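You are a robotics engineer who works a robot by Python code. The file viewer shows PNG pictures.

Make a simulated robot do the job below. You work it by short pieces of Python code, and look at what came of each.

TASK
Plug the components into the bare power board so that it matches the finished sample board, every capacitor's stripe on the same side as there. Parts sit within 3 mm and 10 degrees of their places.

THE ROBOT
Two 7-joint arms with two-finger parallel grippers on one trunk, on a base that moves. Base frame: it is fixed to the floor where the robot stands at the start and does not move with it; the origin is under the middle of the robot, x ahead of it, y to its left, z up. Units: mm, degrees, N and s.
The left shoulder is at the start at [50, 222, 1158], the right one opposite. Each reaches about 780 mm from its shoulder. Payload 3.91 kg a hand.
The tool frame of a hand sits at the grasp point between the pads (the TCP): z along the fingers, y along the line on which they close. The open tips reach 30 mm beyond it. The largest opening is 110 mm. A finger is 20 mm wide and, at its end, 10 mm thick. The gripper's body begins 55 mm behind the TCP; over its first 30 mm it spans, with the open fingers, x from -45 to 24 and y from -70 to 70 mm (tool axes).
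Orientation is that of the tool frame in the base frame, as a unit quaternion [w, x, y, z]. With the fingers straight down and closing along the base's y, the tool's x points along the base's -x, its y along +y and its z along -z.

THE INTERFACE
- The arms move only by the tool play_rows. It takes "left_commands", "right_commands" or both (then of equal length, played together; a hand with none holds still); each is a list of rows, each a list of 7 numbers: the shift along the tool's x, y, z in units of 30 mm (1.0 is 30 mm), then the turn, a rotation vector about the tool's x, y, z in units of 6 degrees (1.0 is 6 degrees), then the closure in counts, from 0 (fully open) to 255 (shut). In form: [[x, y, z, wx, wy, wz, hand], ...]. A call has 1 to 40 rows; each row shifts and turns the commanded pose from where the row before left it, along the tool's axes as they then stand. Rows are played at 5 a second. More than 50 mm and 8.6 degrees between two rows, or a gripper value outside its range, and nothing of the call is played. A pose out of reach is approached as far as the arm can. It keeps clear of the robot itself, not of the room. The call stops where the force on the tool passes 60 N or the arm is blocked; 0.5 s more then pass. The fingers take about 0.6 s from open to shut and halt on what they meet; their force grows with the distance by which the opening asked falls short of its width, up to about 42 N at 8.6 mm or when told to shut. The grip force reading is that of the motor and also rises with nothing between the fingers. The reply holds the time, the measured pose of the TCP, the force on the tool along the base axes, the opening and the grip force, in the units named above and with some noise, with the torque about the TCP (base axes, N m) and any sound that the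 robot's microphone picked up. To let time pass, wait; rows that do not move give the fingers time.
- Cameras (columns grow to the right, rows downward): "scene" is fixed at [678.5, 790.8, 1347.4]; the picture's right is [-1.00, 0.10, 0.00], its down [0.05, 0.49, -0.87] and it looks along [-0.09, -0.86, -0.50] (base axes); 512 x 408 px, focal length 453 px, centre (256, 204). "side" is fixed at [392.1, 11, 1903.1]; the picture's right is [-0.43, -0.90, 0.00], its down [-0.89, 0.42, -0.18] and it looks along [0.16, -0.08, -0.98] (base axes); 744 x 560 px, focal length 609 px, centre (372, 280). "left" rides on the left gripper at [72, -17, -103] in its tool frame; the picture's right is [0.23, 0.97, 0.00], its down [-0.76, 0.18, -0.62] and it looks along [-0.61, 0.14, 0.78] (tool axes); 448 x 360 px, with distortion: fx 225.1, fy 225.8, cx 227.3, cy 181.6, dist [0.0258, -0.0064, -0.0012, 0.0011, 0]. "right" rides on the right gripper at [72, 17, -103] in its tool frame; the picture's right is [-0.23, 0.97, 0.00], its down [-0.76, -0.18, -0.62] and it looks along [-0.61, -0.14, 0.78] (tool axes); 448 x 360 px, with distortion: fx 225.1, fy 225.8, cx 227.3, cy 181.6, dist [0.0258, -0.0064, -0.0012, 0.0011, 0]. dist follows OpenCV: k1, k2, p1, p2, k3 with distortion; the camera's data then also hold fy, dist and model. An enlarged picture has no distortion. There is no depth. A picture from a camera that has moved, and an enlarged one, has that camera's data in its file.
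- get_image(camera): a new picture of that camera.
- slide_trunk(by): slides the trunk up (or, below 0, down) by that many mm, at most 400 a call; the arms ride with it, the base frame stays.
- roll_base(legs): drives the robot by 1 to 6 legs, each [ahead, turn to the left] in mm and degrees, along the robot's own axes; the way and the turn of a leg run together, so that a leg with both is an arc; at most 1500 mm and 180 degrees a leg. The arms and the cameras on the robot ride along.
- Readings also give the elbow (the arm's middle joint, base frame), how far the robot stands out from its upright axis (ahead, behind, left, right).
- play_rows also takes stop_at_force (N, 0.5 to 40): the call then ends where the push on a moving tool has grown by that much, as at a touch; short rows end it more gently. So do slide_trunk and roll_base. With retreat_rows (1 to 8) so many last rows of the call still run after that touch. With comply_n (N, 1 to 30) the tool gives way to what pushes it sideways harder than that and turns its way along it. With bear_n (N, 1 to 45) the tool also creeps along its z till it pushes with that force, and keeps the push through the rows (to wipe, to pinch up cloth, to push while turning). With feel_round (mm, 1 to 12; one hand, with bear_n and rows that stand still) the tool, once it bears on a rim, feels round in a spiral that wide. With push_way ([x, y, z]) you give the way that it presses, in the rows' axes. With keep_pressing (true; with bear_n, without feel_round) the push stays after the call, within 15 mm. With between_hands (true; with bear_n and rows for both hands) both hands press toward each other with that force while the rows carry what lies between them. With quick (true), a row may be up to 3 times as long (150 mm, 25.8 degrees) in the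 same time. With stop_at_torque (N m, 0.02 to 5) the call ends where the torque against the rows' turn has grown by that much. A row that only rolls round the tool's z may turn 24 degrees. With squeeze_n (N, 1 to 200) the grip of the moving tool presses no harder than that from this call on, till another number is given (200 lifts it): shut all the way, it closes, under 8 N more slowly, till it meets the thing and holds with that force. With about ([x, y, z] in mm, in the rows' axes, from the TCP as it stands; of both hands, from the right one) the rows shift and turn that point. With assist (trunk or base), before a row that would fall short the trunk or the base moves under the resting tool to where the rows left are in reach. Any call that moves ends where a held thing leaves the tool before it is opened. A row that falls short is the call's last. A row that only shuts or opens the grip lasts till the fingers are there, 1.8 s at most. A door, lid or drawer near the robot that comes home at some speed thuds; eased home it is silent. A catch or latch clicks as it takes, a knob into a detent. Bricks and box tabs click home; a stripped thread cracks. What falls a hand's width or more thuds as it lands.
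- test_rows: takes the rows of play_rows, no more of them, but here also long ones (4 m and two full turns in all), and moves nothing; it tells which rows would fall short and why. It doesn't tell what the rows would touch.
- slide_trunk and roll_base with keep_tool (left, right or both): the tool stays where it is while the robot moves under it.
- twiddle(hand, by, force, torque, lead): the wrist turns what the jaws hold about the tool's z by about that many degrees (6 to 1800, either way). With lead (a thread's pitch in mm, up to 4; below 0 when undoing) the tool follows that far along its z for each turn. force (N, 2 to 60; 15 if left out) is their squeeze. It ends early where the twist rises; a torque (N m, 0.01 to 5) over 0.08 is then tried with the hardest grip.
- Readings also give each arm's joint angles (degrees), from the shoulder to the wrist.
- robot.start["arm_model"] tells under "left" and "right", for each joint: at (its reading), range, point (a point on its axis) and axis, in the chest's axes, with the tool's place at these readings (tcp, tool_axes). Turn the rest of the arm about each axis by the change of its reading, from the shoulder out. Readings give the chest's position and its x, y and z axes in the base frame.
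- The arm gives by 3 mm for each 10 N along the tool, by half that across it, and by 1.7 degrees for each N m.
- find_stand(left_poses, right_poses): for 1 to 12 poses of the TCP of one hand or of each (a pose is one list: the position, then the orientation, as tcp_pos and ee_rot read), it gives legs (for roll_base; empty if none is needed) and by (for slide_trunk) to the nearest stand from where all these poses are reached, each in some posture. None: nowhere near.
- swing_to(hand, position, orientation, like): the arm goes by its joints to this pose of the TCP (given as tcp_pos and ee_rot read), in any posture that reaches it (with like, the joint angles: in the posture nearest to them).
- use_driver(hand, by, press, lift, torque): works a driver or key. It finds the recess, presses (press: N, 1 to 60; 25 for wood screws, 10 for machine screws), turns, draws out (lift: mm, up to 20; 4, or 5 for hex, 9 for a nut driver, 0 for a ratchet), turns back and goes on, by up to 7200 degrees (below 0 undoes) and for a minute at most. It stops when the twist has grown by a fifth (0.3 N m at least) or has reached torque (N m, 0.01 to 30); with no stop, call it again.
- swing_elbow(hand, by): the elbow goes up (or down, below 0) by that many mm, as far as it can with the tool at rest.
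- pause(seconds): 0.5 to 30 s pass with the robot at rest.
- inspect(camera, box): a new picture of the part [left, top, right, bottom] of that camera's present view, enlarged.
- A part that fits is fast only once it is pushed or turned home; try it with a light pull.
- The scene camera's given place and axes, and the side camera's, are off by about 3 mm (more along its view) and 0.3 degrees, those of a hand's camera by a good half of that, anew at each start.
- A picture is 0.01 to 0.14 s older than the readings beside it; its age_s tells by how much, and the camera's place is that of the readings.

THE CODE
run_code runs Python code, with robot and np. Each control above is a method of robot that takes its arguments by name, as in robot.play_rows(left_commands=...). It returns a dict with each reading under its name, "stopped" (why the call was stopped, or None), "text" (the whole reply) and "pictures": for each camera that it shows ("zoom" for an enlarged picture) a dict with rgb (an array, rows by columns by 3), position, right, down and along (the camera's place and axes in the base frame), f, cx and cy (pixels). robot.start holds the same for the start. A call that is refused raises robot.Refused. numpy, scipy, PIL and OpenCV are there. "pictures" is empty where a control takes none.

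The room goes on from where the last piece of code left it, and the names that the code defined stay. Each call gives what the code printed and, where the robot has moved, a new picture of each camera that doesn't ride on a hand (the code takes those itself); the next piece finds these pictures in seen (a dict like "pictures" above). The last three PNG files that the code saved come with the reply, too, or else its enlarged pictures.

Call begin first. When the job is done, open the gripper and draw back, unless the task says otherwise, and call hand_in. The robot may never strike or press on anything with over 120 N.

Request:
begin()

```text
The code runs in /workdir/runs/start0.
t: 0.0
left_tcp_pos: [337.6, 219.5, 1142.7]
left_ee_rot: [0.0, 0.0, 1.0, 0.0]
left_wrist_force: [1.0, 0.1, -0.1]
left_ft_torque: [0.01, 0.02, 0.0]
left_width: 110.0
left_grip_force: 0.0
left_joint angles: [-23.8, 131.5, 47.3, 117.6, 130.2, -85.6, 51.4]
left_elbow: [148.0, 435.3, 1340.1]
right_tcp_pos: [381.9, -133.9, 1134.1]
right_ee_rot: [0.0, 0.0, 1.0, 0.0]
right_wrist_force: [0.4, -0.2, -0.5]
right_ft_torque: [0.01, -0.02, -0.02]
right_width: 109.7
right_grip_force: 0.0
right_joint angles: [120.0, 38.7, -94.1, 107.0, -63.3, 97.2, -110.9]
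right_elbow: [262.5, -390.8, 1281.5]
trunk travel left (down, up): [-400.0, 82.0]
robot x, y, heading: [-1.3, -3.0, 0.0]
stands out: [426.0, 293.0, 508.0, 452.0]
chest position: [1.2, 0.6, 1158.1]
chest axes: [[1.0, 0.0, 0.0], [0.0, 1.0, 0.0], [0.0, 0.0, 1.0]]
at 0 s; pictures: scene, side
```

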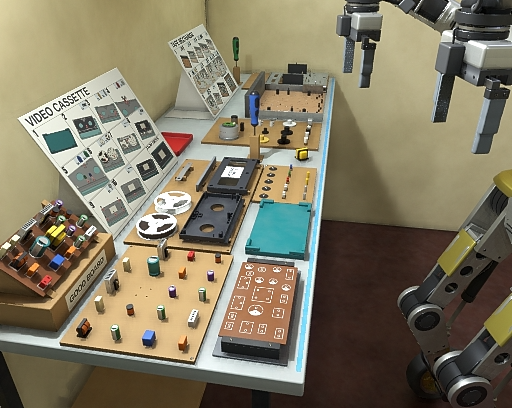

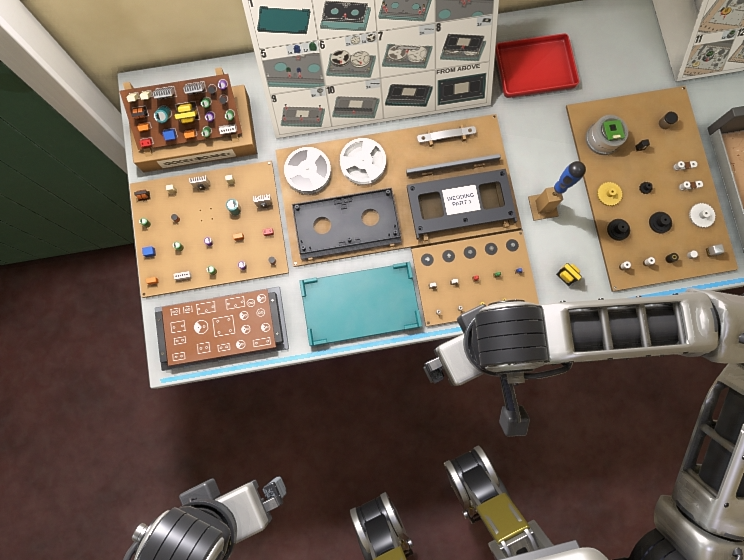

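```python
from PIL import Image
import cv2
def save(p,name):
    Image.fromarray(p['rgb'] if isinstance(p,dict) else p).save(name)
r=robot.inspect(camera='side',box=[110,60,270,180]); save(r['pictures']['zoom'],'a.png')
print(r['text'])
r=robot.inspect(camera='side',box=[120,155,300,305]); save(r['pictures']['zoom'],'b.png')
r=robot.inspect(camera='side',box=[145,275,295,380]); save(r['pictures']['zoom'],'c.png')
print({k:v for k,v in r['pictures']['zoom'].items() if k!='rgb'}, r['pictures']['zoom']['rgb'].shape)
print(robot.start.keys())
print(robot.start['arm_model'])
```

```text
4.65 times; it has an f, cx and cy of its own
{'position': array([ 392.1,   11. , 1903.1]), 'right': array([-0.4313, -0.9022,  0.    ]), 'down': array([-0.887 ,  0.424 , -0.1827]), 'along': array([ 0.1648, -0.0788, -0.9832]), 'f': 3022.8, 'cx': 1125.9, 'cy': 44.4, 'age_s': 0.02} (560, 744, 3)
dict_keys(['stopped', 'text', 't', 'left_tcp_pos', 'left_ee_rot', 'left_wrist_force', 'left_ft_torque', 'left_width', 'left_grip_force', 'left_joint angles', 'left_elbow', 'right_tcp_pos', 'right_ee_rot', 'right_wrist_force', 'right_ft_torque', 'right_width', 'right_grip_force', 'right_joint angles', 'right_elbow', 'trunk travel left (down, up)', 'robot x, y, heading', 'stands out', 'chest position', 'chest axes', 'pictures', 'arm_model'])
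{'left': {'at': [-23.8, 131.52, 47.33, 117.56, 130.24, -85.6, 51.35], 'range': [[-66.0, 170.0], [-23.0, 147.0], [-147.0, 147.0], [2.0, 144.0], [-164.0, 164.0], [-115.0, 115.0], [-172.0, 172.0]], 'point': [[50.0, 157.8, 0.0], [50.0, 222.2, 0.0], [73.9, 289.1, 54.1], [146.4, 435.3, 185.1], [216.4, 372.3, 190.9], [338.4, 219.9, 175.9], [338.4, 219.9, 120.9]], 'axis': [[0.0, -1.0, 0.0], [0.915, 0.0, -0.4035], [-0.2675, -0.7488, -0.6065], [0.4679, 0.4493, -0.7611], [-0.6229, 0.7785, 0.0766], [-0.7808, -0.6248, -0.0001], [-0.0002, 0.0, 1.0]], 'slides': [False, False, False, False, False, False, False], 'tcp': [338.4, 219.9, -14.1], 'tool_axes': [[-1.0, -0.0003, -0.0002], [-0.0003, 1.0, 0.0], [0.0002, 0.0, -1.0]]}, 'right': {'at': [119.97, 38.71, -94.08, 106.96, -63.3, 97.21, -110.89], 'range': [[-66.0, 170.0], [-23.0, 147.0], [-147.0, 147.0], [2.0, 144.0], [-164.0, 164.0], [-115.0, 115.0], [-172.0, 172.0]], 'point': [[50.0, -157.8, 0.0], [50.0, -222.2, 0.0], [110.3, -278.1, 34.8], [262.7, -392.8, 121.0], [311.6, -314.8, 141.5], [380.9, -133.3, 166.0], [380.9, -133.3, 111.0]], 'axis': [[0.0, -1.0, 0.0], [0.4995, 0.0, -0.8663], [0.676, -0.6254, 0.3898], [-0.4597, 0.0555, 0.8863], [0.3538, 0.9269, 0.1254], [-0.9343, 0.3566, 0.0001], [-0.0001, -0.0001, -1.0]], 'slides': [False, False, False, False, False, False, False], 'tcp': [380.8, -133.3, -24.0], 'tool_axes': [[-1.0, 0.0, 0.0001], [0.0, 1.0, -0.0001], [-0.0001, -0.0001, -1.0]]}}
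at 0 s; pictures: a.png, b.png, c.png
```

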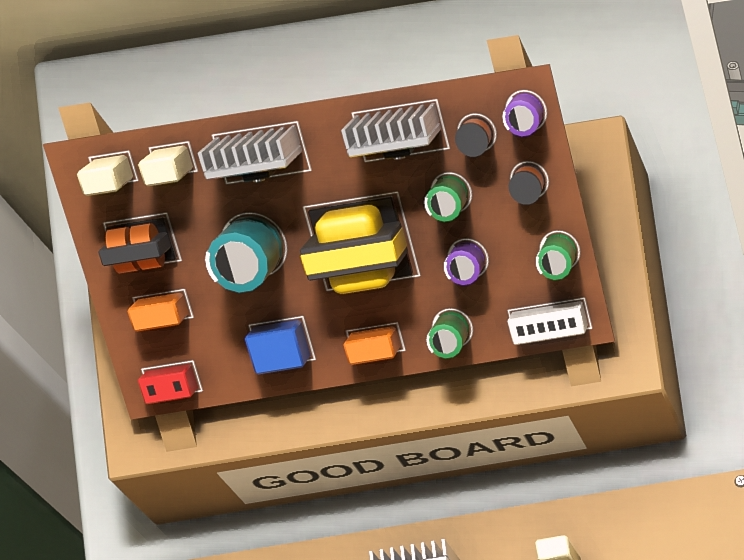

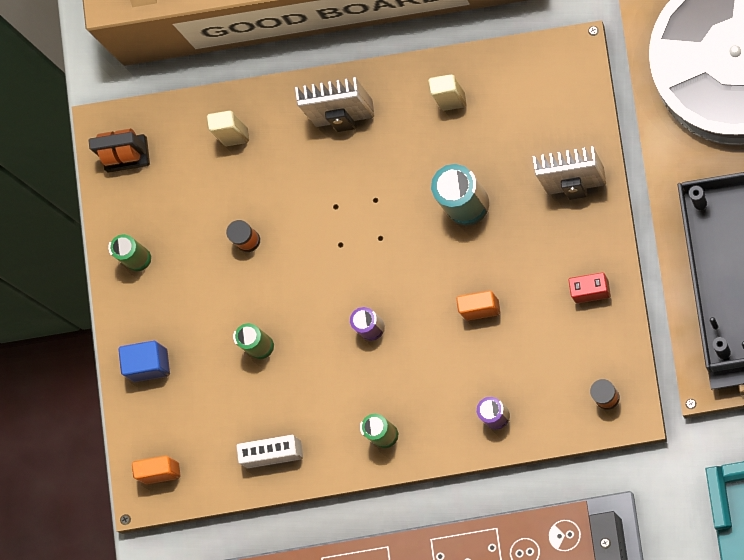

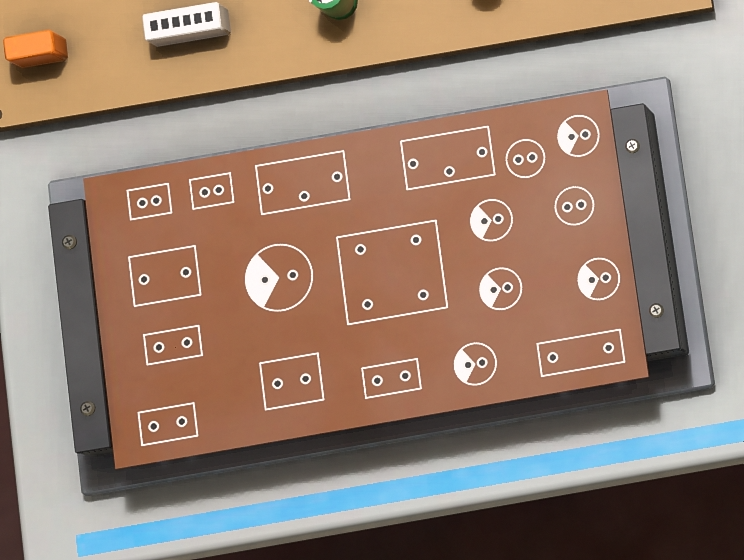

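```python
r=robot.inspect(camera='side',box=[520,230,620,310]); save(r['pictures']['zoom'],'a.png')
r=robot.inspect(camera='scene',box=[260,125,345,190]); save(r['pictures']['zoom'],'b.png')
r=robot.inspect(camera='scene',box=[50,235,240,375]); save(r['pictures']['zoom'],'c.png')
```

```text
at 0 s; pictures: a.png, b.png, c.png
```

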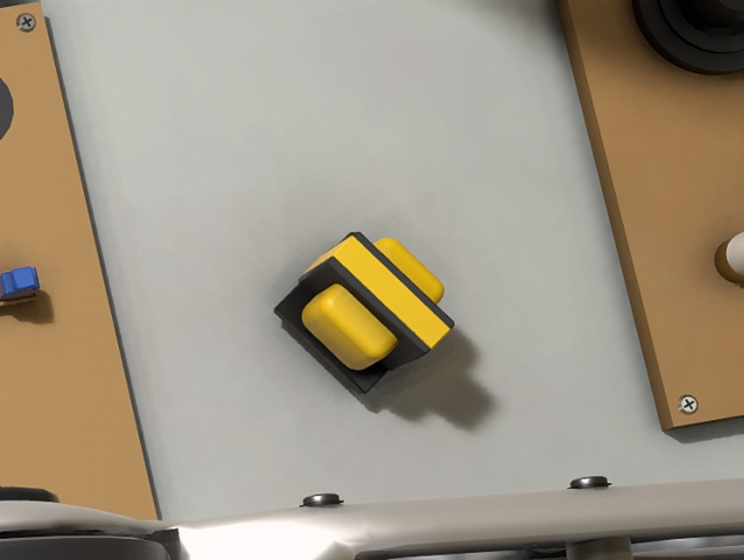

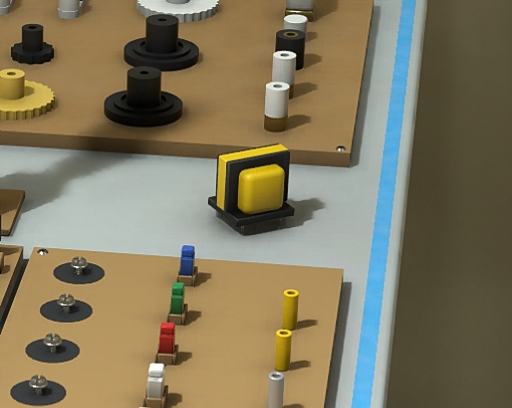

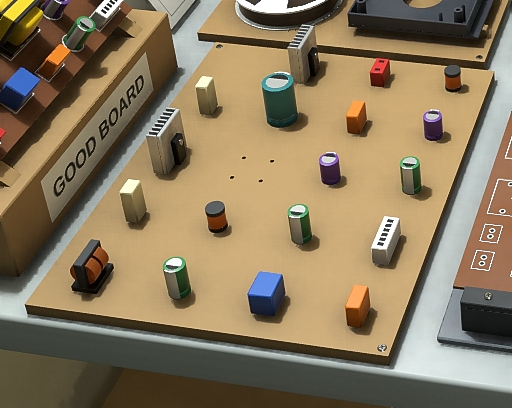

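```python
r=robot.inspect(camera='scene',box=[0,190,125,310]); save(r['pictures']['zoom'],'a.png')
r=robot.inspect(camera='scene',box=[195,250,325,380]); save(r['pictures']['zoom'],'b.png')
r=robot.get_image(camera='left'); save(r['pictures']['left'],'c.png')
print({k:v for k,v in r['pictures']['left'].items() if k!='rgb'})
```

```text
{'position': array([ 265.6,  202.7, 1247. ]), 'right': array([-0.2274,  0.9738, -0.0011]), 'down': array([0.7611, 0.1784, 0.6235]), 'along': array([ 0.6074,  0.1409, -0.7818]), 'f': 225.1, 'cx': 227.3, 'cy': 181.6, 'fy': 225.8, 'dist': array([ 0.0258, -0.0064, -0.0012,  0.0011,  0.    ]), 'model': 'radial', 'age_s': 0.034}
at 0 s; pictures: a.png, b.png, c.png
```

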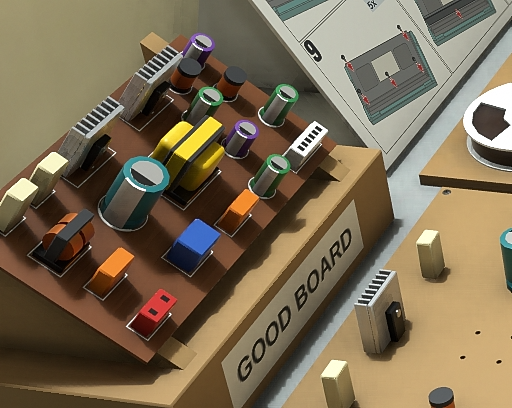

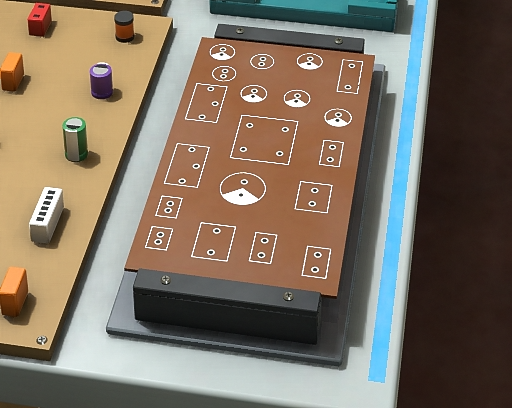

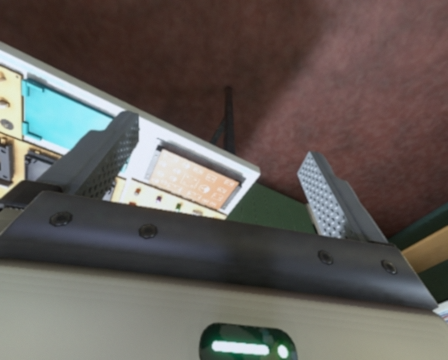

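```python
from scipy.spatial.transform import Rotation as Rot
np.set_printoptions(precision=2,suppress=True,linewidth=160)
def ray(p,u,v):
    if 'dist' in p and p['dist'] is not None and np.any(p['dist']):
        K=np.array([[p['f'],0,p['cx']],[0,p.get('fy',p['f']),p['cy']],[0,0,1.]])
        x,y=cv2.undistortPoints(np.array([[[u,v]]],float),K,np.array(p['dist']))[0,0]
    else:
        x=(u-p['cx'])/p['f']; y=(v-p['cy'])/p.get('fy',p['f'])
    d=np.array(p['along'])+x*np.array(p['right'])+y*np.array(p['down'])
    return np.array(p['position'],float),d/np.linalg.norm(d)
def tri(*rs):
    A=np.zeros((3,3));b=np.zeros(3)
    for o,d in rs:
        M=np.eye(3)-np.outer(d,d);A+=M;b+=M@o
    X=np.linalg.solve(A,b)
    return X,[float(np.linalg.norm(np.cross(X-o,d))) for o,d in rs]
def onz(p,u,v,z):
    o,d=ray(p,u,v);return o+d*(z-o[2])/d[2]
def proj(p,X):
    X=np.atleast_2d(X)-p['position'];z=X@p['along']
    x=X@p['right']/z;y=X@p['down']/z
    if 'dist' in p and p['dist'] is not None and np.any(p['dist']):
        k1,k2,p1,p2,k3=p['dist'];r2=x*x+y*y;c=1+k1*r2+k2*r2*r2+k3*r2**3
        x,y=x*c+2*p1*x*y+p2*(r2+2*x*x),y*c+p1*(r2+2*y*y)+2*p2*x*y
    return np.stack([p['cx']+p['f']*x,p['cy']+p.get('fy',p['f'])*y],1).squeeze()
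def zoom(c,box):
    return robot.inspect(camera=c,box=[int(round(b)) for b in box])['pictures']['zoom']
sB=zoom('side',[145,275,295,380]); cB=zoom('scene',[195,250,325,380])
for a,b in [((84,179),(124,270)),((608,90),(202,37)),((648,376),(376,53)),((115,468),(336,295)),((69,242),(166,280)),((87,408),(289,296)),((632,145),(241,31)),((656,310),(339,40))]:
    print(tri(ray(sB,*a),ray(cB,*b)))
sT=zoom('side',[120,155,300,305]); cT=zoom('scene',[50,235,240,375])
print('tray')
for a,b in [((125,519),(382,347)),((593,31),(219,46)),((336,207),(232,177)),((375,200),(244,157)),((380,238),(272,161)),((340,245),(261,181)),((454,185),(279,79)),((239,234),(216,207)),((123,248),(176,263)),((363,320),(329,158))]:
    print(tri(ray(sT,*a),ray(cT,*b)))
```

```text
(array([687.94, 283.56, 827.62]), [1.3574990818889623, 1.3574990818889767])
(array([636.26, 100.85, 828.35]), [1.4395991646332291, 1.4395991646333473])
(array([535.58, 129.43, 830.49]), [1.6422182296221195, 1.6422182296219296])
(array([587.55, 311.71, 829.71]), [1.146505905779407, 1.1465059057793594])
(array([668.03, 295.89, 831.63]), [1.4393585130924305, 1.4393585130925737])
(array([610.53, 312.13, 832.03]), [1.4616612424237685, 1.4616612424237376])
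(array([613.12, 101.02, 831.36]), [1.8962459780882464, 1.8962459780879313])
(array([555.6 , 117.15, 832.28]), [1.4740519399307372, 1.4740519399304925])
tray
(array([728.58, 308.21, 811.66]), [1.5859067049224156, 1.5859067049227724])
(array([859.47,   2.12, 810.73]), [1.8222852610404956, 1.8222852610405207])
(array([830.16, 155.13, 810.67]), [1.7165769667119641, 1.7165769667119117])
(array([824.74, 136.12, 811.23]), [1.8635969339224991, 1.8635969339223781])
(array([805.74, 141.58, 810.76]), [1.8487804544589517, 1.848780454458642])
(array([810.96, 160.92, 810.68]), [1.9014846600512816, 1.901484660051226])
(array([802.05,  94.95, 843.89]), [2.01221332719104, 2.0122133271910387])
(array([831.77, 201.22, 826.56]), [1.51905251996847, 1.5190525199682696])
(array([846.6 , 253.69, 832.97]), [1.8296641227722348, 1.8296641227722983])
(array([764.95, 163.06, 827.86]), [1.575047688097593, 1.5750476880978086])
at 0 s; pictures: 012_zoom.png, 013_zoom.png, 014_zoom.png
```

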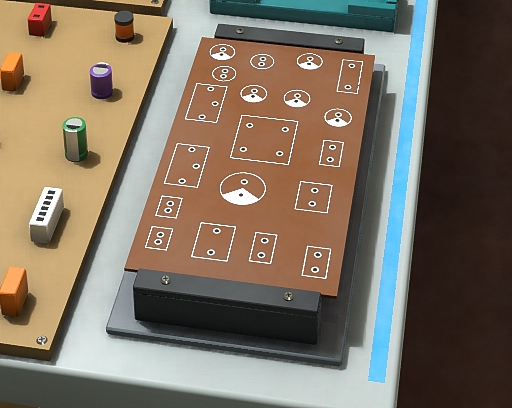

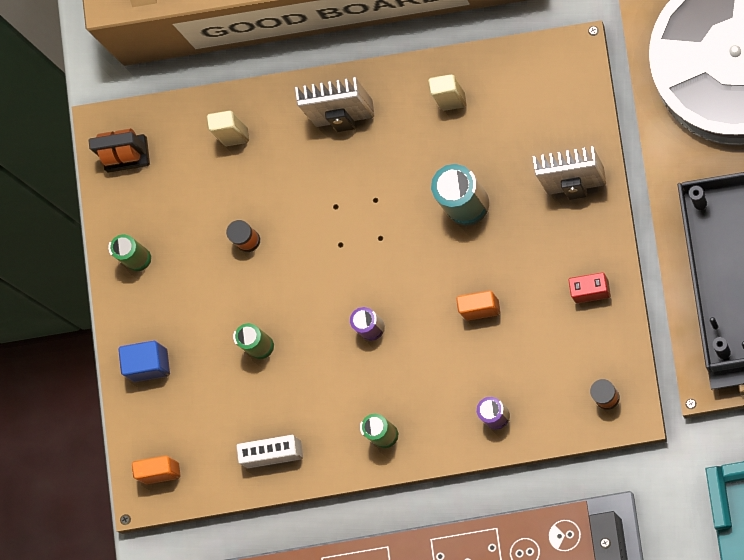

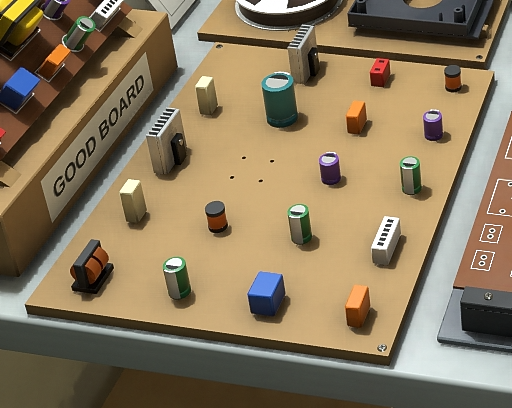

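```python
import time
p=zoom('side',[115,70,190,160]); save(p,'a.png')
p=zoom('side',[170,62,250,150]); save(p,'b.png')
p=zoom('scene',[410,20,512,165]); save(p,'c.png')
```

```text
at 0 s; pictures: a.png, b.png, c.png
```

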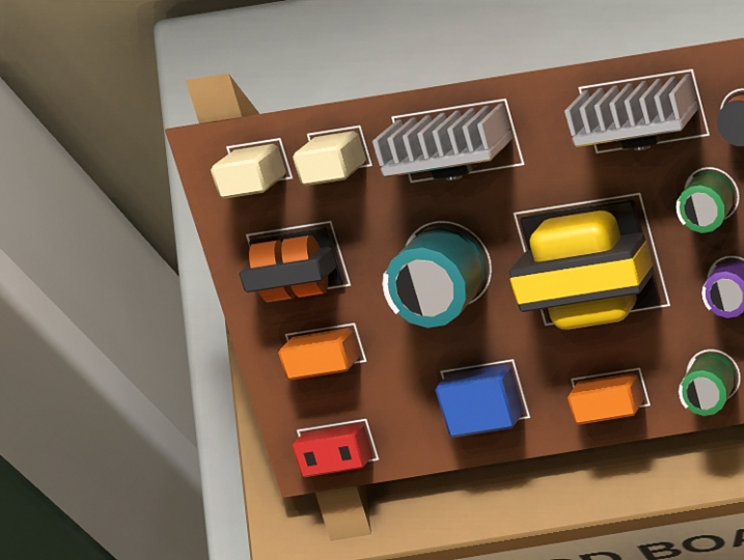

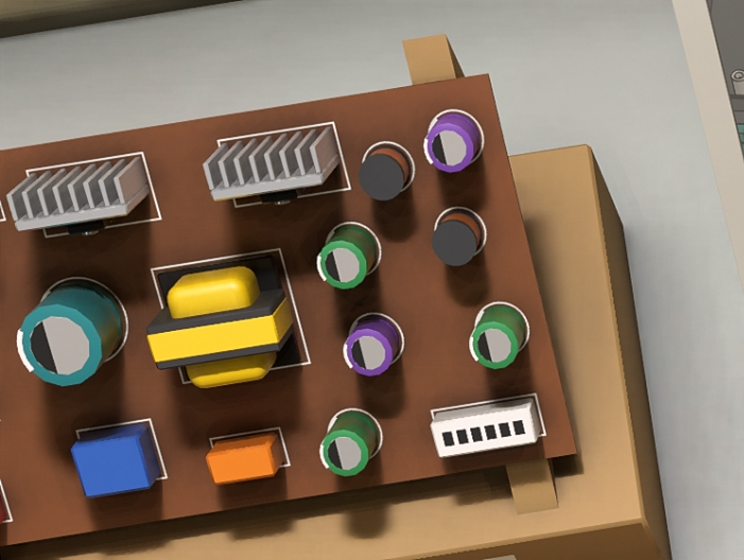

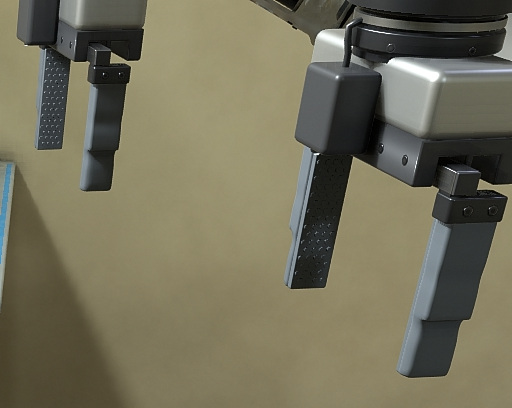

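```python
p=zoom('side',[125,170,225,245]); save(p,'a.png')
p=zoom('side',[190,160,290,240]); save(p,'b.png')
p=zoom('side',[135,220,280,300]); save(p,'c.png')
```

```text
at 0 s; pictures: a.png, b.png, c.png
```

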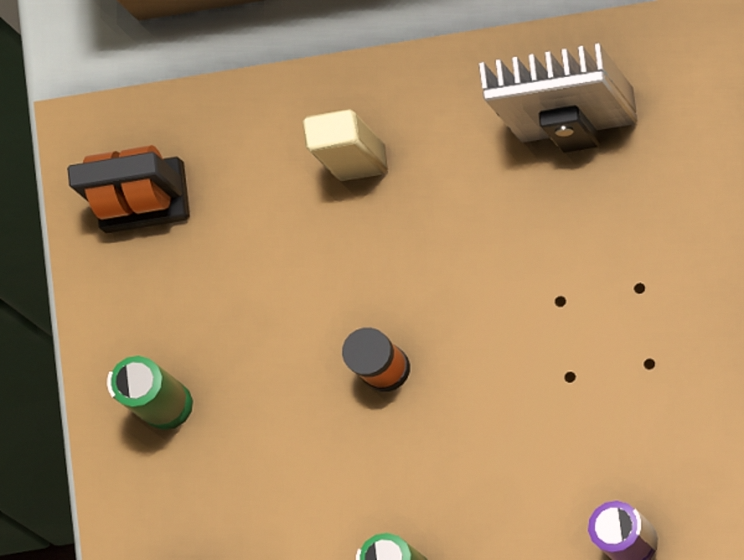

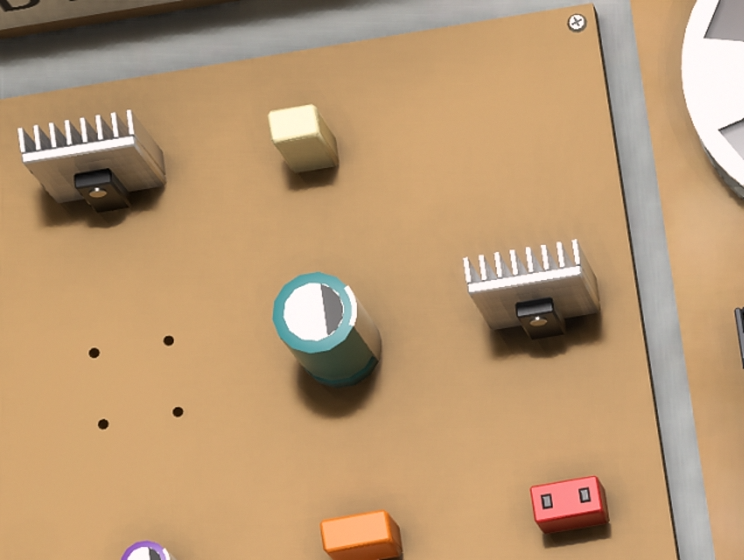

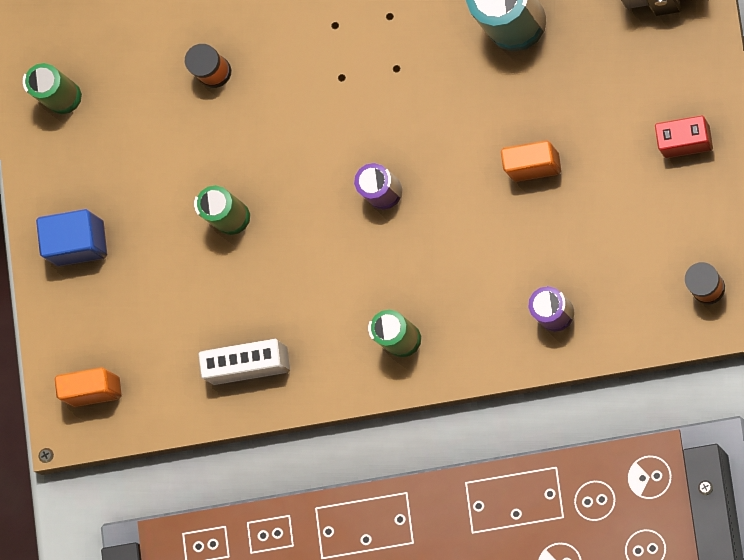

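```python
from scipy import ndimage as ndi
sB=zoom('side',[152,280,284,376])
print(sB['f']/609)
def dark_holes(p,thr=110,amin=8,amax=400):
    im=p['rgb'].astype(float); g=im.mean(2)
    # dark blobs enclosed by bright ring
    m=(g<thr)&(im[...,0]-im[...,2]<35)
    lab,n=ndi.label(m); out=[]
    for i,s in enumerate(ndi.find_objects(lab)):
        mm=lab[s]==i+1; a=mm.sum()
        if a<amin or a>amax: continue
        ys,xs=np.nonzero(mm); out.append((xs.mean()+s[1].start,ys.mean()+s[0].start,a))
    return np.array(out)
h=dark_holes(sB,130)
print(len(h))
P=np.array([onz(sB,x,y,829) for x,y,a in h])
c=np.array([onz(zoom('side',[145,275,295,380]),*q,829) for q in [(84,179),(608,90),(648,376),(115,468)]])
C0=c.mean(0); U=(c[1]+c[2]-c[0]-c[3]);U/=np.linalg.norm(U); V=np.cross([0,0,1],U)
print(C0,U,V,np.degrees(np.arctan2(V[1],V[0])))
print((c-C0)@np.array([U,V]).T)
for q,hh in zip(P,h): print(hh, (q-C0)@np.array([U,V]).T)
save(sB,'a.png')
```

```text
5.640394088669951
63
[613.16 206.07 829.  ] [-0.27 -0.96  0.  ] [ 0.96 -0.27  0.  ] -15.732222945643525
[[-94.6   52.07]
 [ 94.98  52.1 ]
 [ 94.6  -52.1 ]
 [-94.98 -52.07]]
[660.73  55.73  11.  ] [98.13 53.38]
[624.46  62.    13.  ] [86.51 53.34]
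[616.   63.5  10. ] [83.8  53.32]
[579.2   69.73  15.  ] [72.03 53.33]
[558.33  73.33   9.  ] [65.36 53.31]
[519.44  79.91  34.  ] [52.93 53.31]
[484.83  85.67  12.  ] [41.88 53.35]
[473.23  87.85  13.  ] [38.17 53.28]
[424.75  96.    16.  ] [22.71 53.31]
[383.82 103.08  38.  ] [ 9.66 53.26]
[625.14 111.29  35.  ] [84.54 37.64]
[335.79 111.05  19.  ] [-5.63 53.32]
[609.5 114.   32. ] [79.54 37.62]
[288.45 119.    11.  ] [-20.69  53.35]
[678.59 124.29  17.  ] [100.61  30.64]
[237.39 127.78  18.  ] [-36.93  53.31]
[507.94 131.25  36.  ] [47.17 37.63]
[564.78 137.33  36.  ] [64.6  32.64]
[186.38 136.59  29.  ] [-53.14  53.26]
[549. 140.  37.] [59.58 32.65]
[429.41 144.68  34.  ] [22.17 37.61]
[142.47 144.07  15.  ] [-67.07  53.25]
[104.27 150.55  33.  ] [-79.19  53.25]
[470.78 153.33  36.  ] [34.68 32.65]
[ 87.65 153.4   20.  ] [-84.46  53.24]
[ 73.6 155.7  10. ] [-88.9   53.27]
[343.14 159.29  35.  ] [-5.24 37.63]
[ 50.   159.67   9.  ] [-96.38  53.28]
[264.43 172.77  35.  ] [-30.22  37.6 ]
[208.59 174.32  34.  ] [-47.62  40.11]
[192.79 177.11  38.  ] [-52.63  40.08]
[305.71 181.5   34.  ] [-17.74  32.63]
[137.62 186.38  34.  ] [-70.1   40.12]
[121.79 189.11  38.  ] [-75.11  40.11]
[620.41 191.16  37.  ] [79.55 12.68]
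[604.86 193.89  37.  ] [74.61 12.66]
[526.17 207.19  36.  ] [49.63 12.7 ]
[510.43 209.77  35.  ] [44.64 12.74]
[432.79 231.11  38.  ] [19.71 10.2 ]
[369.92 241.97  36.  ] [-0.19 10.17]
[171.21 267.89  38.  ] [-62.62  12.68]
[292.7  271.14  37.  ] [-25.2    5.17]
[648.22 273.92  36.  ] [ 84.54 -14.71]
[123.79 276.11  38.  ] [-77.57  12.65]
[261.08 276.54  37.  ] [-35.17   5.17]
[632.6  276.71  35.  ] [ 79.59 -14.74]
[536.92 285.05  38.  ] [ 49.68 -12.23]
[521. 288.  37.] [ 44.64 -12.29]
[441.08 293.63  38.  ] [19.74 -9.78]
[377.78 304.33  36.  ] [-0.21 -9.73]
[705.12 310.75  24.  ] [100.47 -29.19]
[172.53 347.78  36.  ] [-65.08 -12.29]
[140.79 353.11  38.  ] [-75.04 -12.25]
[651.68 353.82  38.  ] [ 82.11 -39.67]
[588.16 364.79  38.  ] [ 62.1  -39.68]
[507.92 370.55  38.  ] [ 37.2  -37.19]
[492. 373.  37.] [ 32.2 -37.1]
[420.69 385.69  36.  ] [  9.79 -37.23]
[307.21 388.89  38.  ] [-25.19 -32.18]
[388.79 391.11  38.  ] [ -0.23 -37.2 ]
[275.4  394.51  35.  ] [-35.17 -32.23]
[166.76 437.53  38.  ] [-70.04 -39.71]
[134.79 443.11  38.  ] [-80.03 -39.73]
at 0 s; pictures: a.png
```

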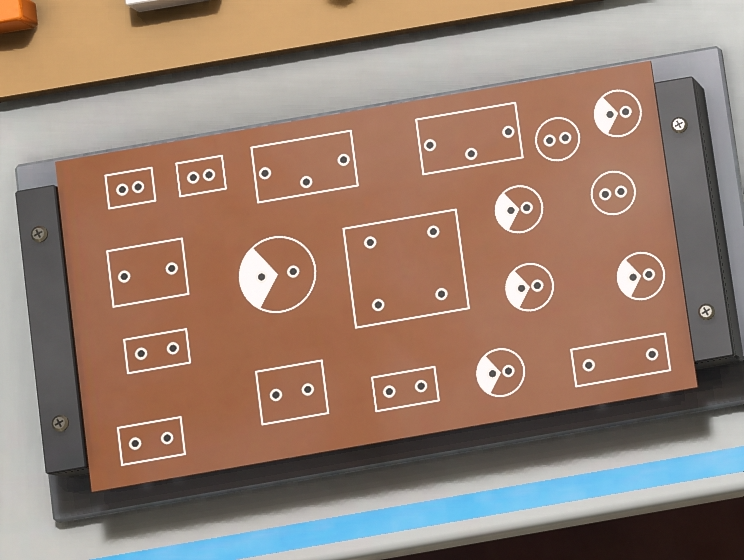

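```python
def uv(X): 
    X=np.atleast_2d(X)-C0; return np.c_[X@U,X@V,X[:,2]+829].squeeze()
def W(u,v,z): 
    X=C0+u*U+v*V; X[2]=z; return X
tops={'choke':((116,139),(87,248)),'creamA':((224,121),(131,185)),'creamB':((443,84),(205,80)),'HSA':((329,92),(164,120)),'HSB':((566,160),(302,35)),
'teal':((454,185),(279,79)),'indA':((239,234),(216,207)),'greenA':((123,248),(176,263)),'purpA':((363,320),(329,158)),'greenB':((248,337),(299,211)),
'blue':((139,357),(266,283)),'orangeA':((152,468),(358,294)),'white':((266,449),(387,232)),'greenC':((375,427),(411,162)),'purpB':((490,410),(433,116)),'indB':((603,392),(453,70)),'orangeB':((476,302),(357,108)),'red':((587,284),(380,64))}
for k,(a,b) in tops.items():
    X,e=tri(ray(sT,*a),ray(cT,*b)); print(k,uv(X),round(e[0],1))
print('holes',uv(np.array([onz(sT,*q,811) for q in [(336,207),(375,200),(380,238),(340,245)]])))
print('tray corners',uv(np.array([onz(sT,*q,811) for q in [(72,105),(603,22),(665,439),(117,530)]])))
sS=zoom('side',[110,60,270,180]); cS=zoom('scene',[0,190,125,310])
for n,a,b in [('sample BL',(131,418),(151,363)),('sample BR',(613,342),(339,153)),('teal',(237,263),(147,174)),('white',(546,328),(311,136)),('purple',(522,116),(202,42)),('box FR',(663,391),(381,148))]:
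    X,e=tri(ray(sS,*a),ray(cS,*b)); print(n,uv(X),round(e[0],1))
sX=zoom('side',[520,230,620,310]); cX=zoom('scene',[260,125,345,190])
X,e=tri(ray(sX,392,292),ray(cX,253,150)); print('xf',X,uv(X),e)
def quat(R):
    q=Rot.from_matrix(R).as_quat(); return [q[3],q[0],q[1],q[2]]
def Rq(q): return Rot.from_quat([q[1],q[2],q[3],q[0]]).as_matrix()
def Rdown(xdir):
    x=np.array(xdir,float);x[2]=0;x/=np.linalg.norm(x);z=np.array([0,0,-1.]);return np.array([x,np.cross(z,x),z]).T
poses=[list(W(u,v,z))+quat(Rdown(s*U)) for u,v,z in [(-130,270,850),(130,270,850),(-80,-40,865),(85,-40,865),(0,100,950)] for s in (1,-1)]
print(robot.find_stand(left_poses=poses)['text'])
print(robot.find_stand(right_poses=poses)['text'])
```

```text
choke [-106.88  268.09  832.84] 1.5
creamA [-53.09 267.47 834.47] 1.6
creamB [ 55.7  267.13 835.93] 1.9
HSA [  1.4  270.24 842.57] 1.6
HSB [110.77 215.68 842.78] 1.9
teal [ 55.74 211.94 843.89] 2.0
indA [-54.61 211.73 826.56] 1.5
greenA [-109.13  211.78  832.97] 1.8
purpA [  0.24 157.77 827.86] 1.6
greenB [-54.61 157.49 832.01] 1.7
blue [-109.23  157.87  826.85] 1.9
orangeA [-108.77  102.56  827.5 ] 1.4
white [-54.62 102.76 824.03] 2.0
greenC [  0.49 102.69 832.49] 1.7
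purpB [ 55.01 102.95 827.19] 1.6
indB [109.9  102.78 826.24] 1.6
orangeB [ 55.38 157.34 826.5 ] 2.0
red [109.74 157.68 824.87] 1.9
holes [[-10.16 224.36 811.  ]
 [  9.46 224.65 811.  ]
 [  9.49 204.69 811.  ]
 [-10.55 204.5  811.  ]]
tray corners [[-134.63  300.01  811.  ]
 [ 134.79  298.11  811.  ]
 [ 134.34   79.64  811.  ]
 [-134.49   80.43  811.  ]]
sample BL [-93.92 335.79 862.46] 2.9
sample BR [ 93.95 337.07 857.47] 3.3
teal [-29.64 361.92 922.67] 1.9
white [ 72.62 336.91 882.15] 1.8
purple [ 83.02 397.84 930.41] 2.0
box FR [109.34 317.65 852.44] 1.5
xf [ 428.22 -402.25  840.69] [635.68 -13.08 840.69] [1.5449625602137433, 1.5449625602135564]
legs: [[0.0, 14.0], [309.2, 0.0], [0.0, -44.0]]
by: -300.0
legs: [[0.0, 45.0], [954.6, 0.0], [0.0, -45.0]]
by: 0.0
at 0 s; pictures: scene, side, 027_zoom.png, 028_zoom.png, 029_zoom.png
```

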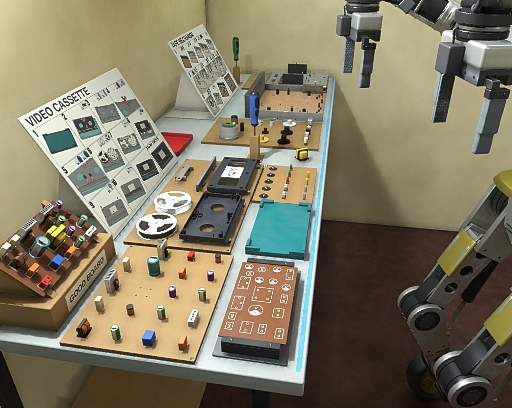

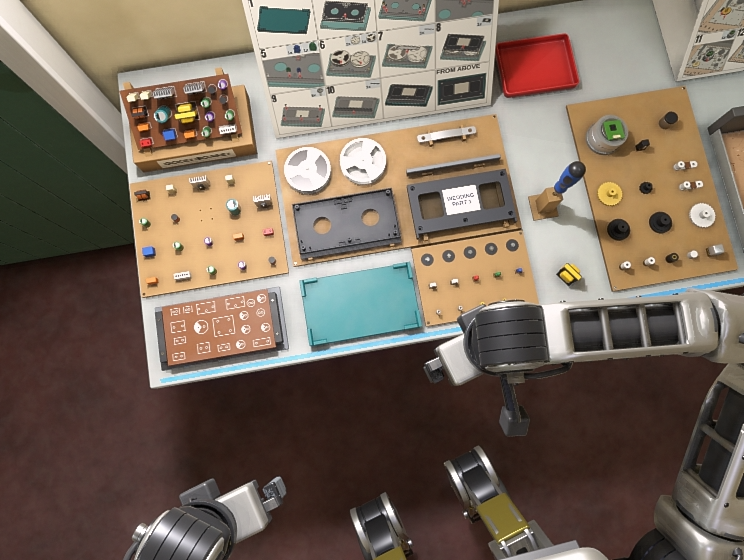

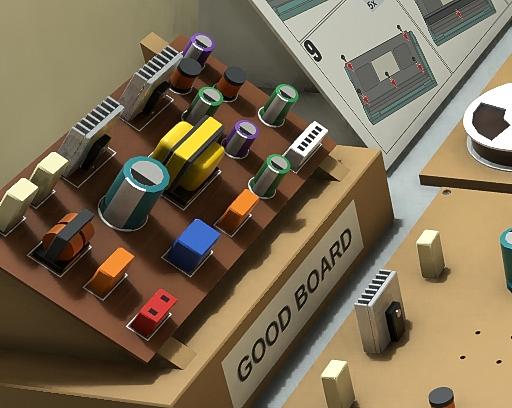

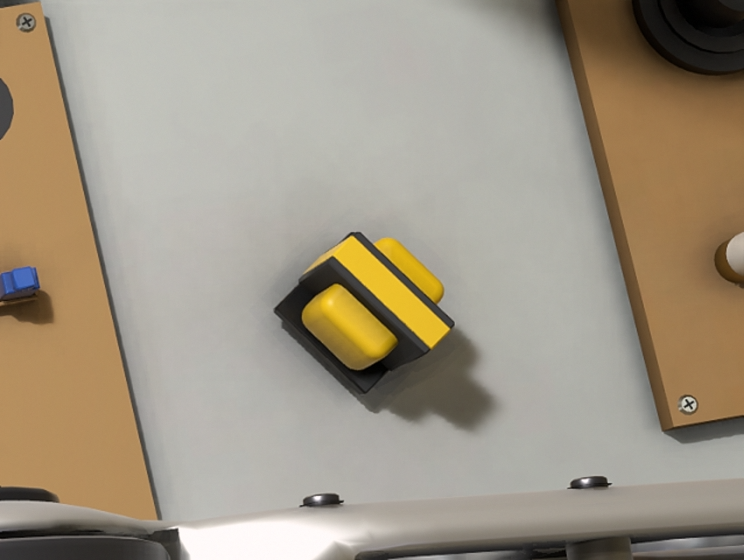

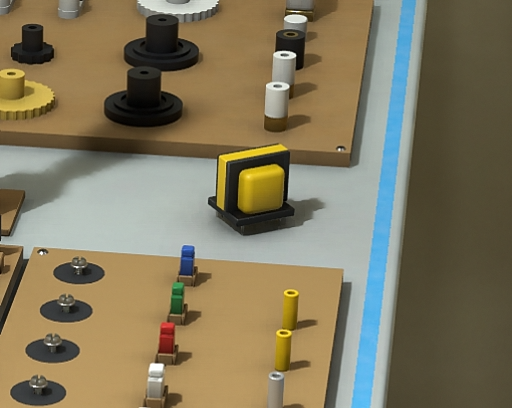

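```python
a=zoom('scene',[370,160,512,408]); save(a,'a.png')
b=zoom('side',[330,420,620,560]); save(b,'b.png')
c_=zoom('scene',[0,310,330,408]); save(c_,'c.png')
S=seen['side'];Cc=seen['scene']
print(tri(ray(S,375,520),ray(Cc,425,310)))
print(tri(ray(S,474,478),ray(Cc,425,310)))
print(tri(ray(S,375,520),ray(Cc,470,405)))
print(uv(tri(ray(S,151,388),ray(Cc,305,380))[0]))
```

```text
(array([204.55,  96.05, 660.12]), [34.42625703817635, 34.426257038176445])
(array([ 117.5 , -114.39,  461.43]), [4.516099699592233, 4.516099699592171])
(array([113.34, 137.41, 394.48]), [13.39037938852825, 13.390379388528267])
[-136.21  -86.19  807.67]
at 0 s; pictures: a.png, b.png, c.png
```

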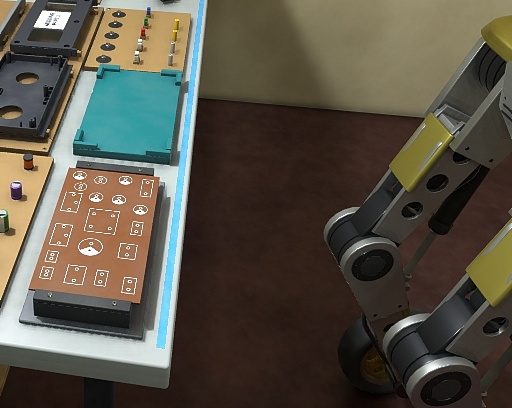

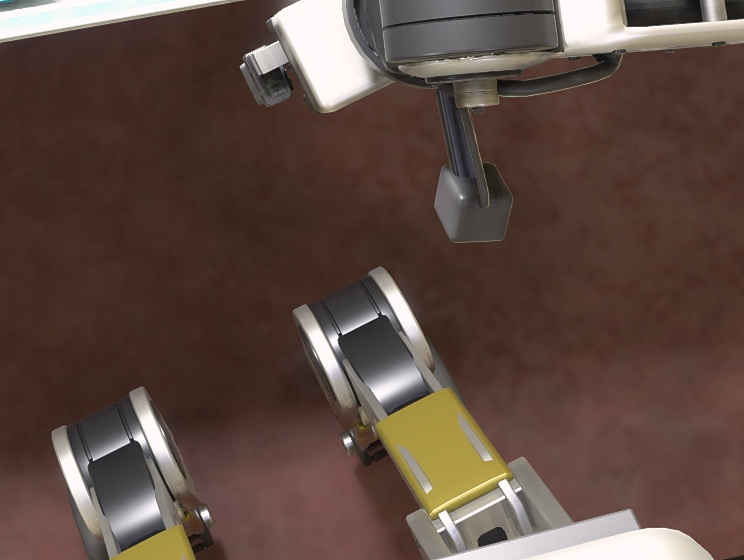

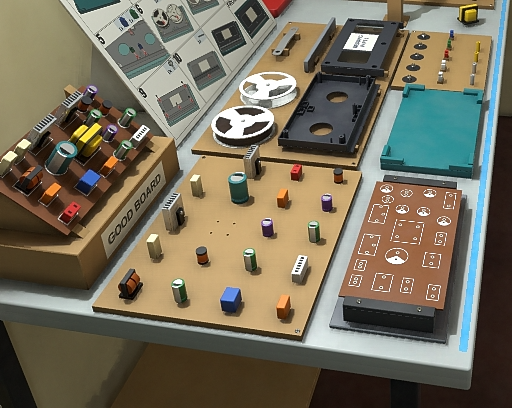

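```python
T=W(150,-370,0); x0,y0=0,0
h=np.degrees(np.arctan2(T[1],T[0])); d=np.hypot(T[0],T[1]); print(h,d)
r=robot.roll_base(legs=[[0,h],[d,0],[0,-15.7-h]])
print(r['text'])
```

```text
36.82694352741148 270.2899190929906
t: 6.1
left_tcp_pos: [599.2, 282.1, 1143.5]
left_ee_rot: [0.0, 0.136, 0.991, 0.0]
left_wrist_force: [0.9, -0.3, -0.1]
left_ft_torque: [-0.02, 0.0, 0.02]
left_width: 110.0
left_grip_force: 0.1
left_joint angles: [-23.8, 131.6, 47.3, 117.6, 130.3, -85.5, 51.4]
left_elbow: [473.1, 544.0, 1343.4]
right_tcp_pos: [546.5, -69.4, 1134.7]
right_ee_rot: [0.0, 0.135, 0.991, 0.0]
right_wrist_force: [0.2, 0.8, 0.0]
right_ft_torque: [-0.02, -0.04, 0.0]
right_width: 109.7
right_grip_force: 0.2
right_joint angles: [119.8, 38.7, -94.0, 106.9, -63.4, 97.3, -110.9]
right_elbow: [363.8, -285.7, 1276.0]
trunk travel left (down, up): [-400.0, 82.0]
robot x, y, heading: [219.2, 162.7, -15.6]
stands out: [426.0, 293.0, 508.0, 452.0]
chest position: [213.9, 161.5, 1158.4]
chest axes: [[0.9633, -0.2684, 0.0], [0.2684, 0.9633, -0.0002], [0.0, 0.0002, 1.0]]
at 6 s; pictures: scene, side
```

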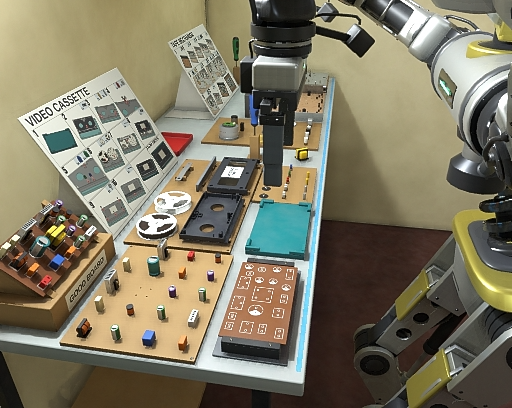

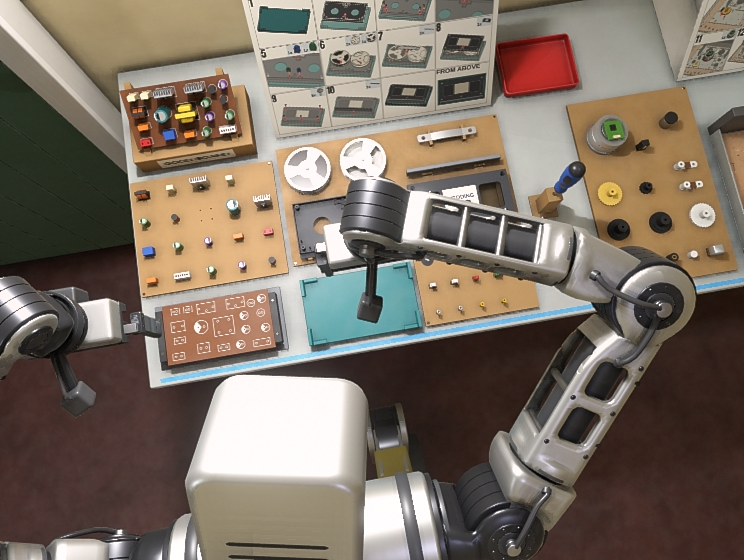

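```python
from scipy.optimize import least_squares
AM=robot.start['arm_model']
def fk(hand,q):
    m=AM[hand]; R=np.eye(3); t=np.zeros(3); el=None
    for i in range(7):
        Ri=Rot.from_rotvec(np.radians(q[i]-m['at'][i])*np.array(m['axis'][i])/np.linalg.norm(m['axis'][i])).as_matrix(); p=np.array(m['point'][i])
        if i==3: el=R@p+t
        t=t+R@(p-Ri@p); R=R@Ri
    return R@np.array(m['tcp'])+t, R@np.array(m['tool_axes']).T, el
def ik(hand,p,R,q0,w=0.02):
    m=AM[hand]; lo,hi=np.array(m['range']).T; q0=np.clip(q0,lo+1,hi-1)
    def f(q):
        a,b,_=fk(hand,q); return np.r_[a-p,Rot.from_matrix(b@R.T).as_rotvec()*300,w*(q-q0)]
    s=least_squares(f,q0,bounds=(lo,hi)); return s.x,np.linalg.norm(s.fun[:6])
q0=np.array(r['left_joint angles'])
for cu,cv_,cz in [(150,-300,1108),(170,-310,1058),(130,-300,1158)]:
    print('stand',cu,cv_,cz)
    for (u,v,z) in [(-110,267,850),(55,267,850),(110,212,850),(-75,-40,865),(82,-40,865),(0,100,900)]:
        p=np.array([v-cv_,-(u-cu),z-cz]); 
        q,e=ik('left',p,Rdown([-1,0,0]),q0); print((u,v),q.round(0),round(e,2),fk('left',q)[2].round(0))
trayz={}
for n,bx in {'a':[125,170,225,245],'b':[190,160,290,240],'c':[135,225,235,300],'d':[195,215,295,290]}.items(): trayz[n]=zoom('side',bx)
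save(trayz['d'],'a.png')
```

```text
stand 150 -300 1108
(-110, 267) [-66. 147.  37.  78. 122. -55.  26.] 43.43 [290. 374.  90.]
(55, 267) [-66. 147.  50.  94. 109. -54.  50.] 117.27 [291. 371.  93.]
(110, 212) [-66. 147.  54. 104. 105. -54.  61.] 123.46 [291. 371.  94.]
(-75, -40) [-54. 122.  35. 144.  82. -62.  79.] 2.18 [194. 469.  85.]
(82, -40) [-66. 147.  58. 139.  89. -59. 100.] 43.17 [291. 370.  95.]
(0, 100) [-59. 147.  48. 113. 107. -60.  66.] 0.01 [278. 372. 121.]
stand 170 -310 1058
(-110, 267) [-66. 147.  42.  70. 123. -65.  22.] 27.14 [291. 373.  91.]
(55, 267) [-66. 147.  55.  89. 111. -62.  46.] 95.93 [291. 371.  95.]
(110, 212) [-66. 147.  59.  99. 107. -61.  58.] 98.77 [291. 370.  96.]
(-75, -40) [-37. 116.  31. 144.  96. -68.  67.] 0.01 [148. 484. 103.]
(82, -40) [-66. 147.  67. 137.  98. -69.  98.] 9.18 [290. 369.  99.]
(0, 100) [-49. 146.  44. 111. 117. -62.  56.] 0.0 [251. 376. 157.]
stand 130 -300 1158
(-110, 267) [-66. 147.  33.  84. 120. -46.  31.] 73.56 [290. 375.  89.]
(55, 267) [-66. 147.  45.  98. 107. -46.  52.] 149.47 [291. 372.  92.]
(110, 212) [-66. 147.  49. 106. 102. -46.  63.] 157.43 [291. 372.  93.]
(-75, -40) [-66. 132.  34. 141.  70. -55.  91.] 0.02 [246. 436.  69.]
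(82, -40) [-66. 147.  49. 139.  83. -51. 101.] 80.81 [291. 372.  93.]
(0, 100) [-66. 147.  49. 113.  99. -56.  70.] 18.96 [291. 372.  93.]
at 6 s; pictures: a.png
```

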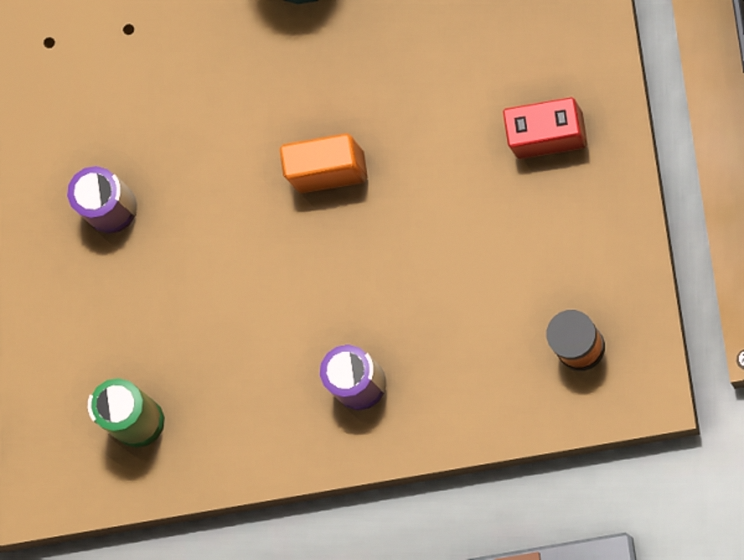

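```python
def best(hand,p,R,n=30,seed=0):
    rng=np.random.default_rng(seed); m=AM[hand]; lo,hi=np.array(m['range']).T; out=[]
    for i in range(n):
        q,e=ik(hand,p,R,lo+(hi-lo)*rng.uniform(.1,.9,7),w=0.001)
        if e<0.5: out.append((np.min(np.minimum(q-lo,hi-q)),q))
    out.sort(key=lambda t:-t[0]); return out
cu,cv_,cz=150,-300,1108
p=np.array([100-cv_,-(0-cu),900-cz])
for mrg,q in best('left',p,Rdown([-1,0,0]))[:12]: print(round(mrg),q.round(0),fk('left',q)[2].round(0))
```

```text
31 [ 105.   41. -111.  113.  -84.   75. -111.] [281. 403.  53.]
27 [ 111.   38. -120.  113.  100.  -69.   68.] [280. 394.  80.]
18 [  77.   43.  -78.  113.  -98.   97. -111.] [277. 409. -49.]
18 [  77.   43.  -78.  113.  -98.   97. -111.] [277. 409. -49.]
10 [  66.   40.  -65.  113.   77. -105.   67.] [273. 399. -89.]
1 [  56.   35.  -52.  113.   69. -114.   64.] [ 267.  380. -130.]
0 [ 132.   22. -147.  113.  122.  -46.   58.] [271. 323. 174.]
0 [  56.   35.  -51.  113.   69. -115.   64.] [ 266.  379. -133.]
0 [-66. 143.  57. 113. 102. -67.  68.] [280. 389.  91.]
0 [  56.   35.  -51.  113. -111.  115. -116.] [ 266.  379. -133.]
0 [  56.   35.  -51.  113.   69. -115.   64.] [ 266.  379. -133.]
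0 [  56.   35.  -51.  113.   69. -115.   64.] [ 266.  379. -133.]
at 6 s; pictures: none, as the robot has not moved
```

```python
def chest(r): return np.array(r['chest position']),np.array(r['chest axes']).T
st=robot.pause(seconds=0.5)
cp,cR=chest(st); print(cp,cR)
Pt=W(-50,0,1120); Rt=Rdown(-V)
q,e=ik('left',cR.T@(Pt-cp),cR.T@Rt,np.array([111,38,-120,113,100,-69,68.]));print(q,e)
r=robot.swing_to(hand='left',position=list(Pt),orientation=quat(Rt),like=list(q)); print(r['text'])
```

```text
[ 213.9  161.3 1158.4] [[ 0.96  0.27  0.  ]
 [-0.27  0.96  0.  ]
 [ 0.    0.    1.  ]]
[ 130.78   49.97 -109.13  112.86  118.34  -92.49   58.97] 0.0038240092733197195
t: 12.2
left_tcp_pos: [626.5, 254.7, 1119.4]
left_ee_rot: [-0.003, 0.139, 0.99, -0.002]
left_wrist_force: [-0.3, 0.4, 0.3]
left_ft_torque: [-0.02, 0.02, 0.05]
left_width: 110.0
left_grip_force: 0.0
left_joint angles: [127.3, 50.6, -104.9, 112.9, 117.1, -94.4, 60.0]
left_elbow: [540.9, 526.3, 1277.9]
right_tcp_pos: [546.3, -69.6, 1134.5]
right_ee_rot: [0.0, 0.135, 0.991, 0.0]
right_wrist_force: [-0.4, -0.1, 0.0]
right_ft_torque: [0.02, 0.01, 0.0]
right_width: 109.7
right_grip_force: 0.0
right_joint angles: [119.6, 38.7, -93.8, 107.0, -63.6, 97.4, -110.8]
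right_elbow: [362.1, -289.6, 1278.5]
trunk travel left (down, up): [-400.0, 82.0]
robot x, y, heading: [219.2, 162.7, -15.6]
stands out: [426.0, 293.0, 506.0, 452.0]
chest position: [214.0, 161.4, 1158.9]
chest axes: [[0.9632, -0.2686, 0.0], [0.2686, 0.9632, -0.0001], [0.0001, 0.0001, 1.0]]
at 12 s; pictures: scene, side
```

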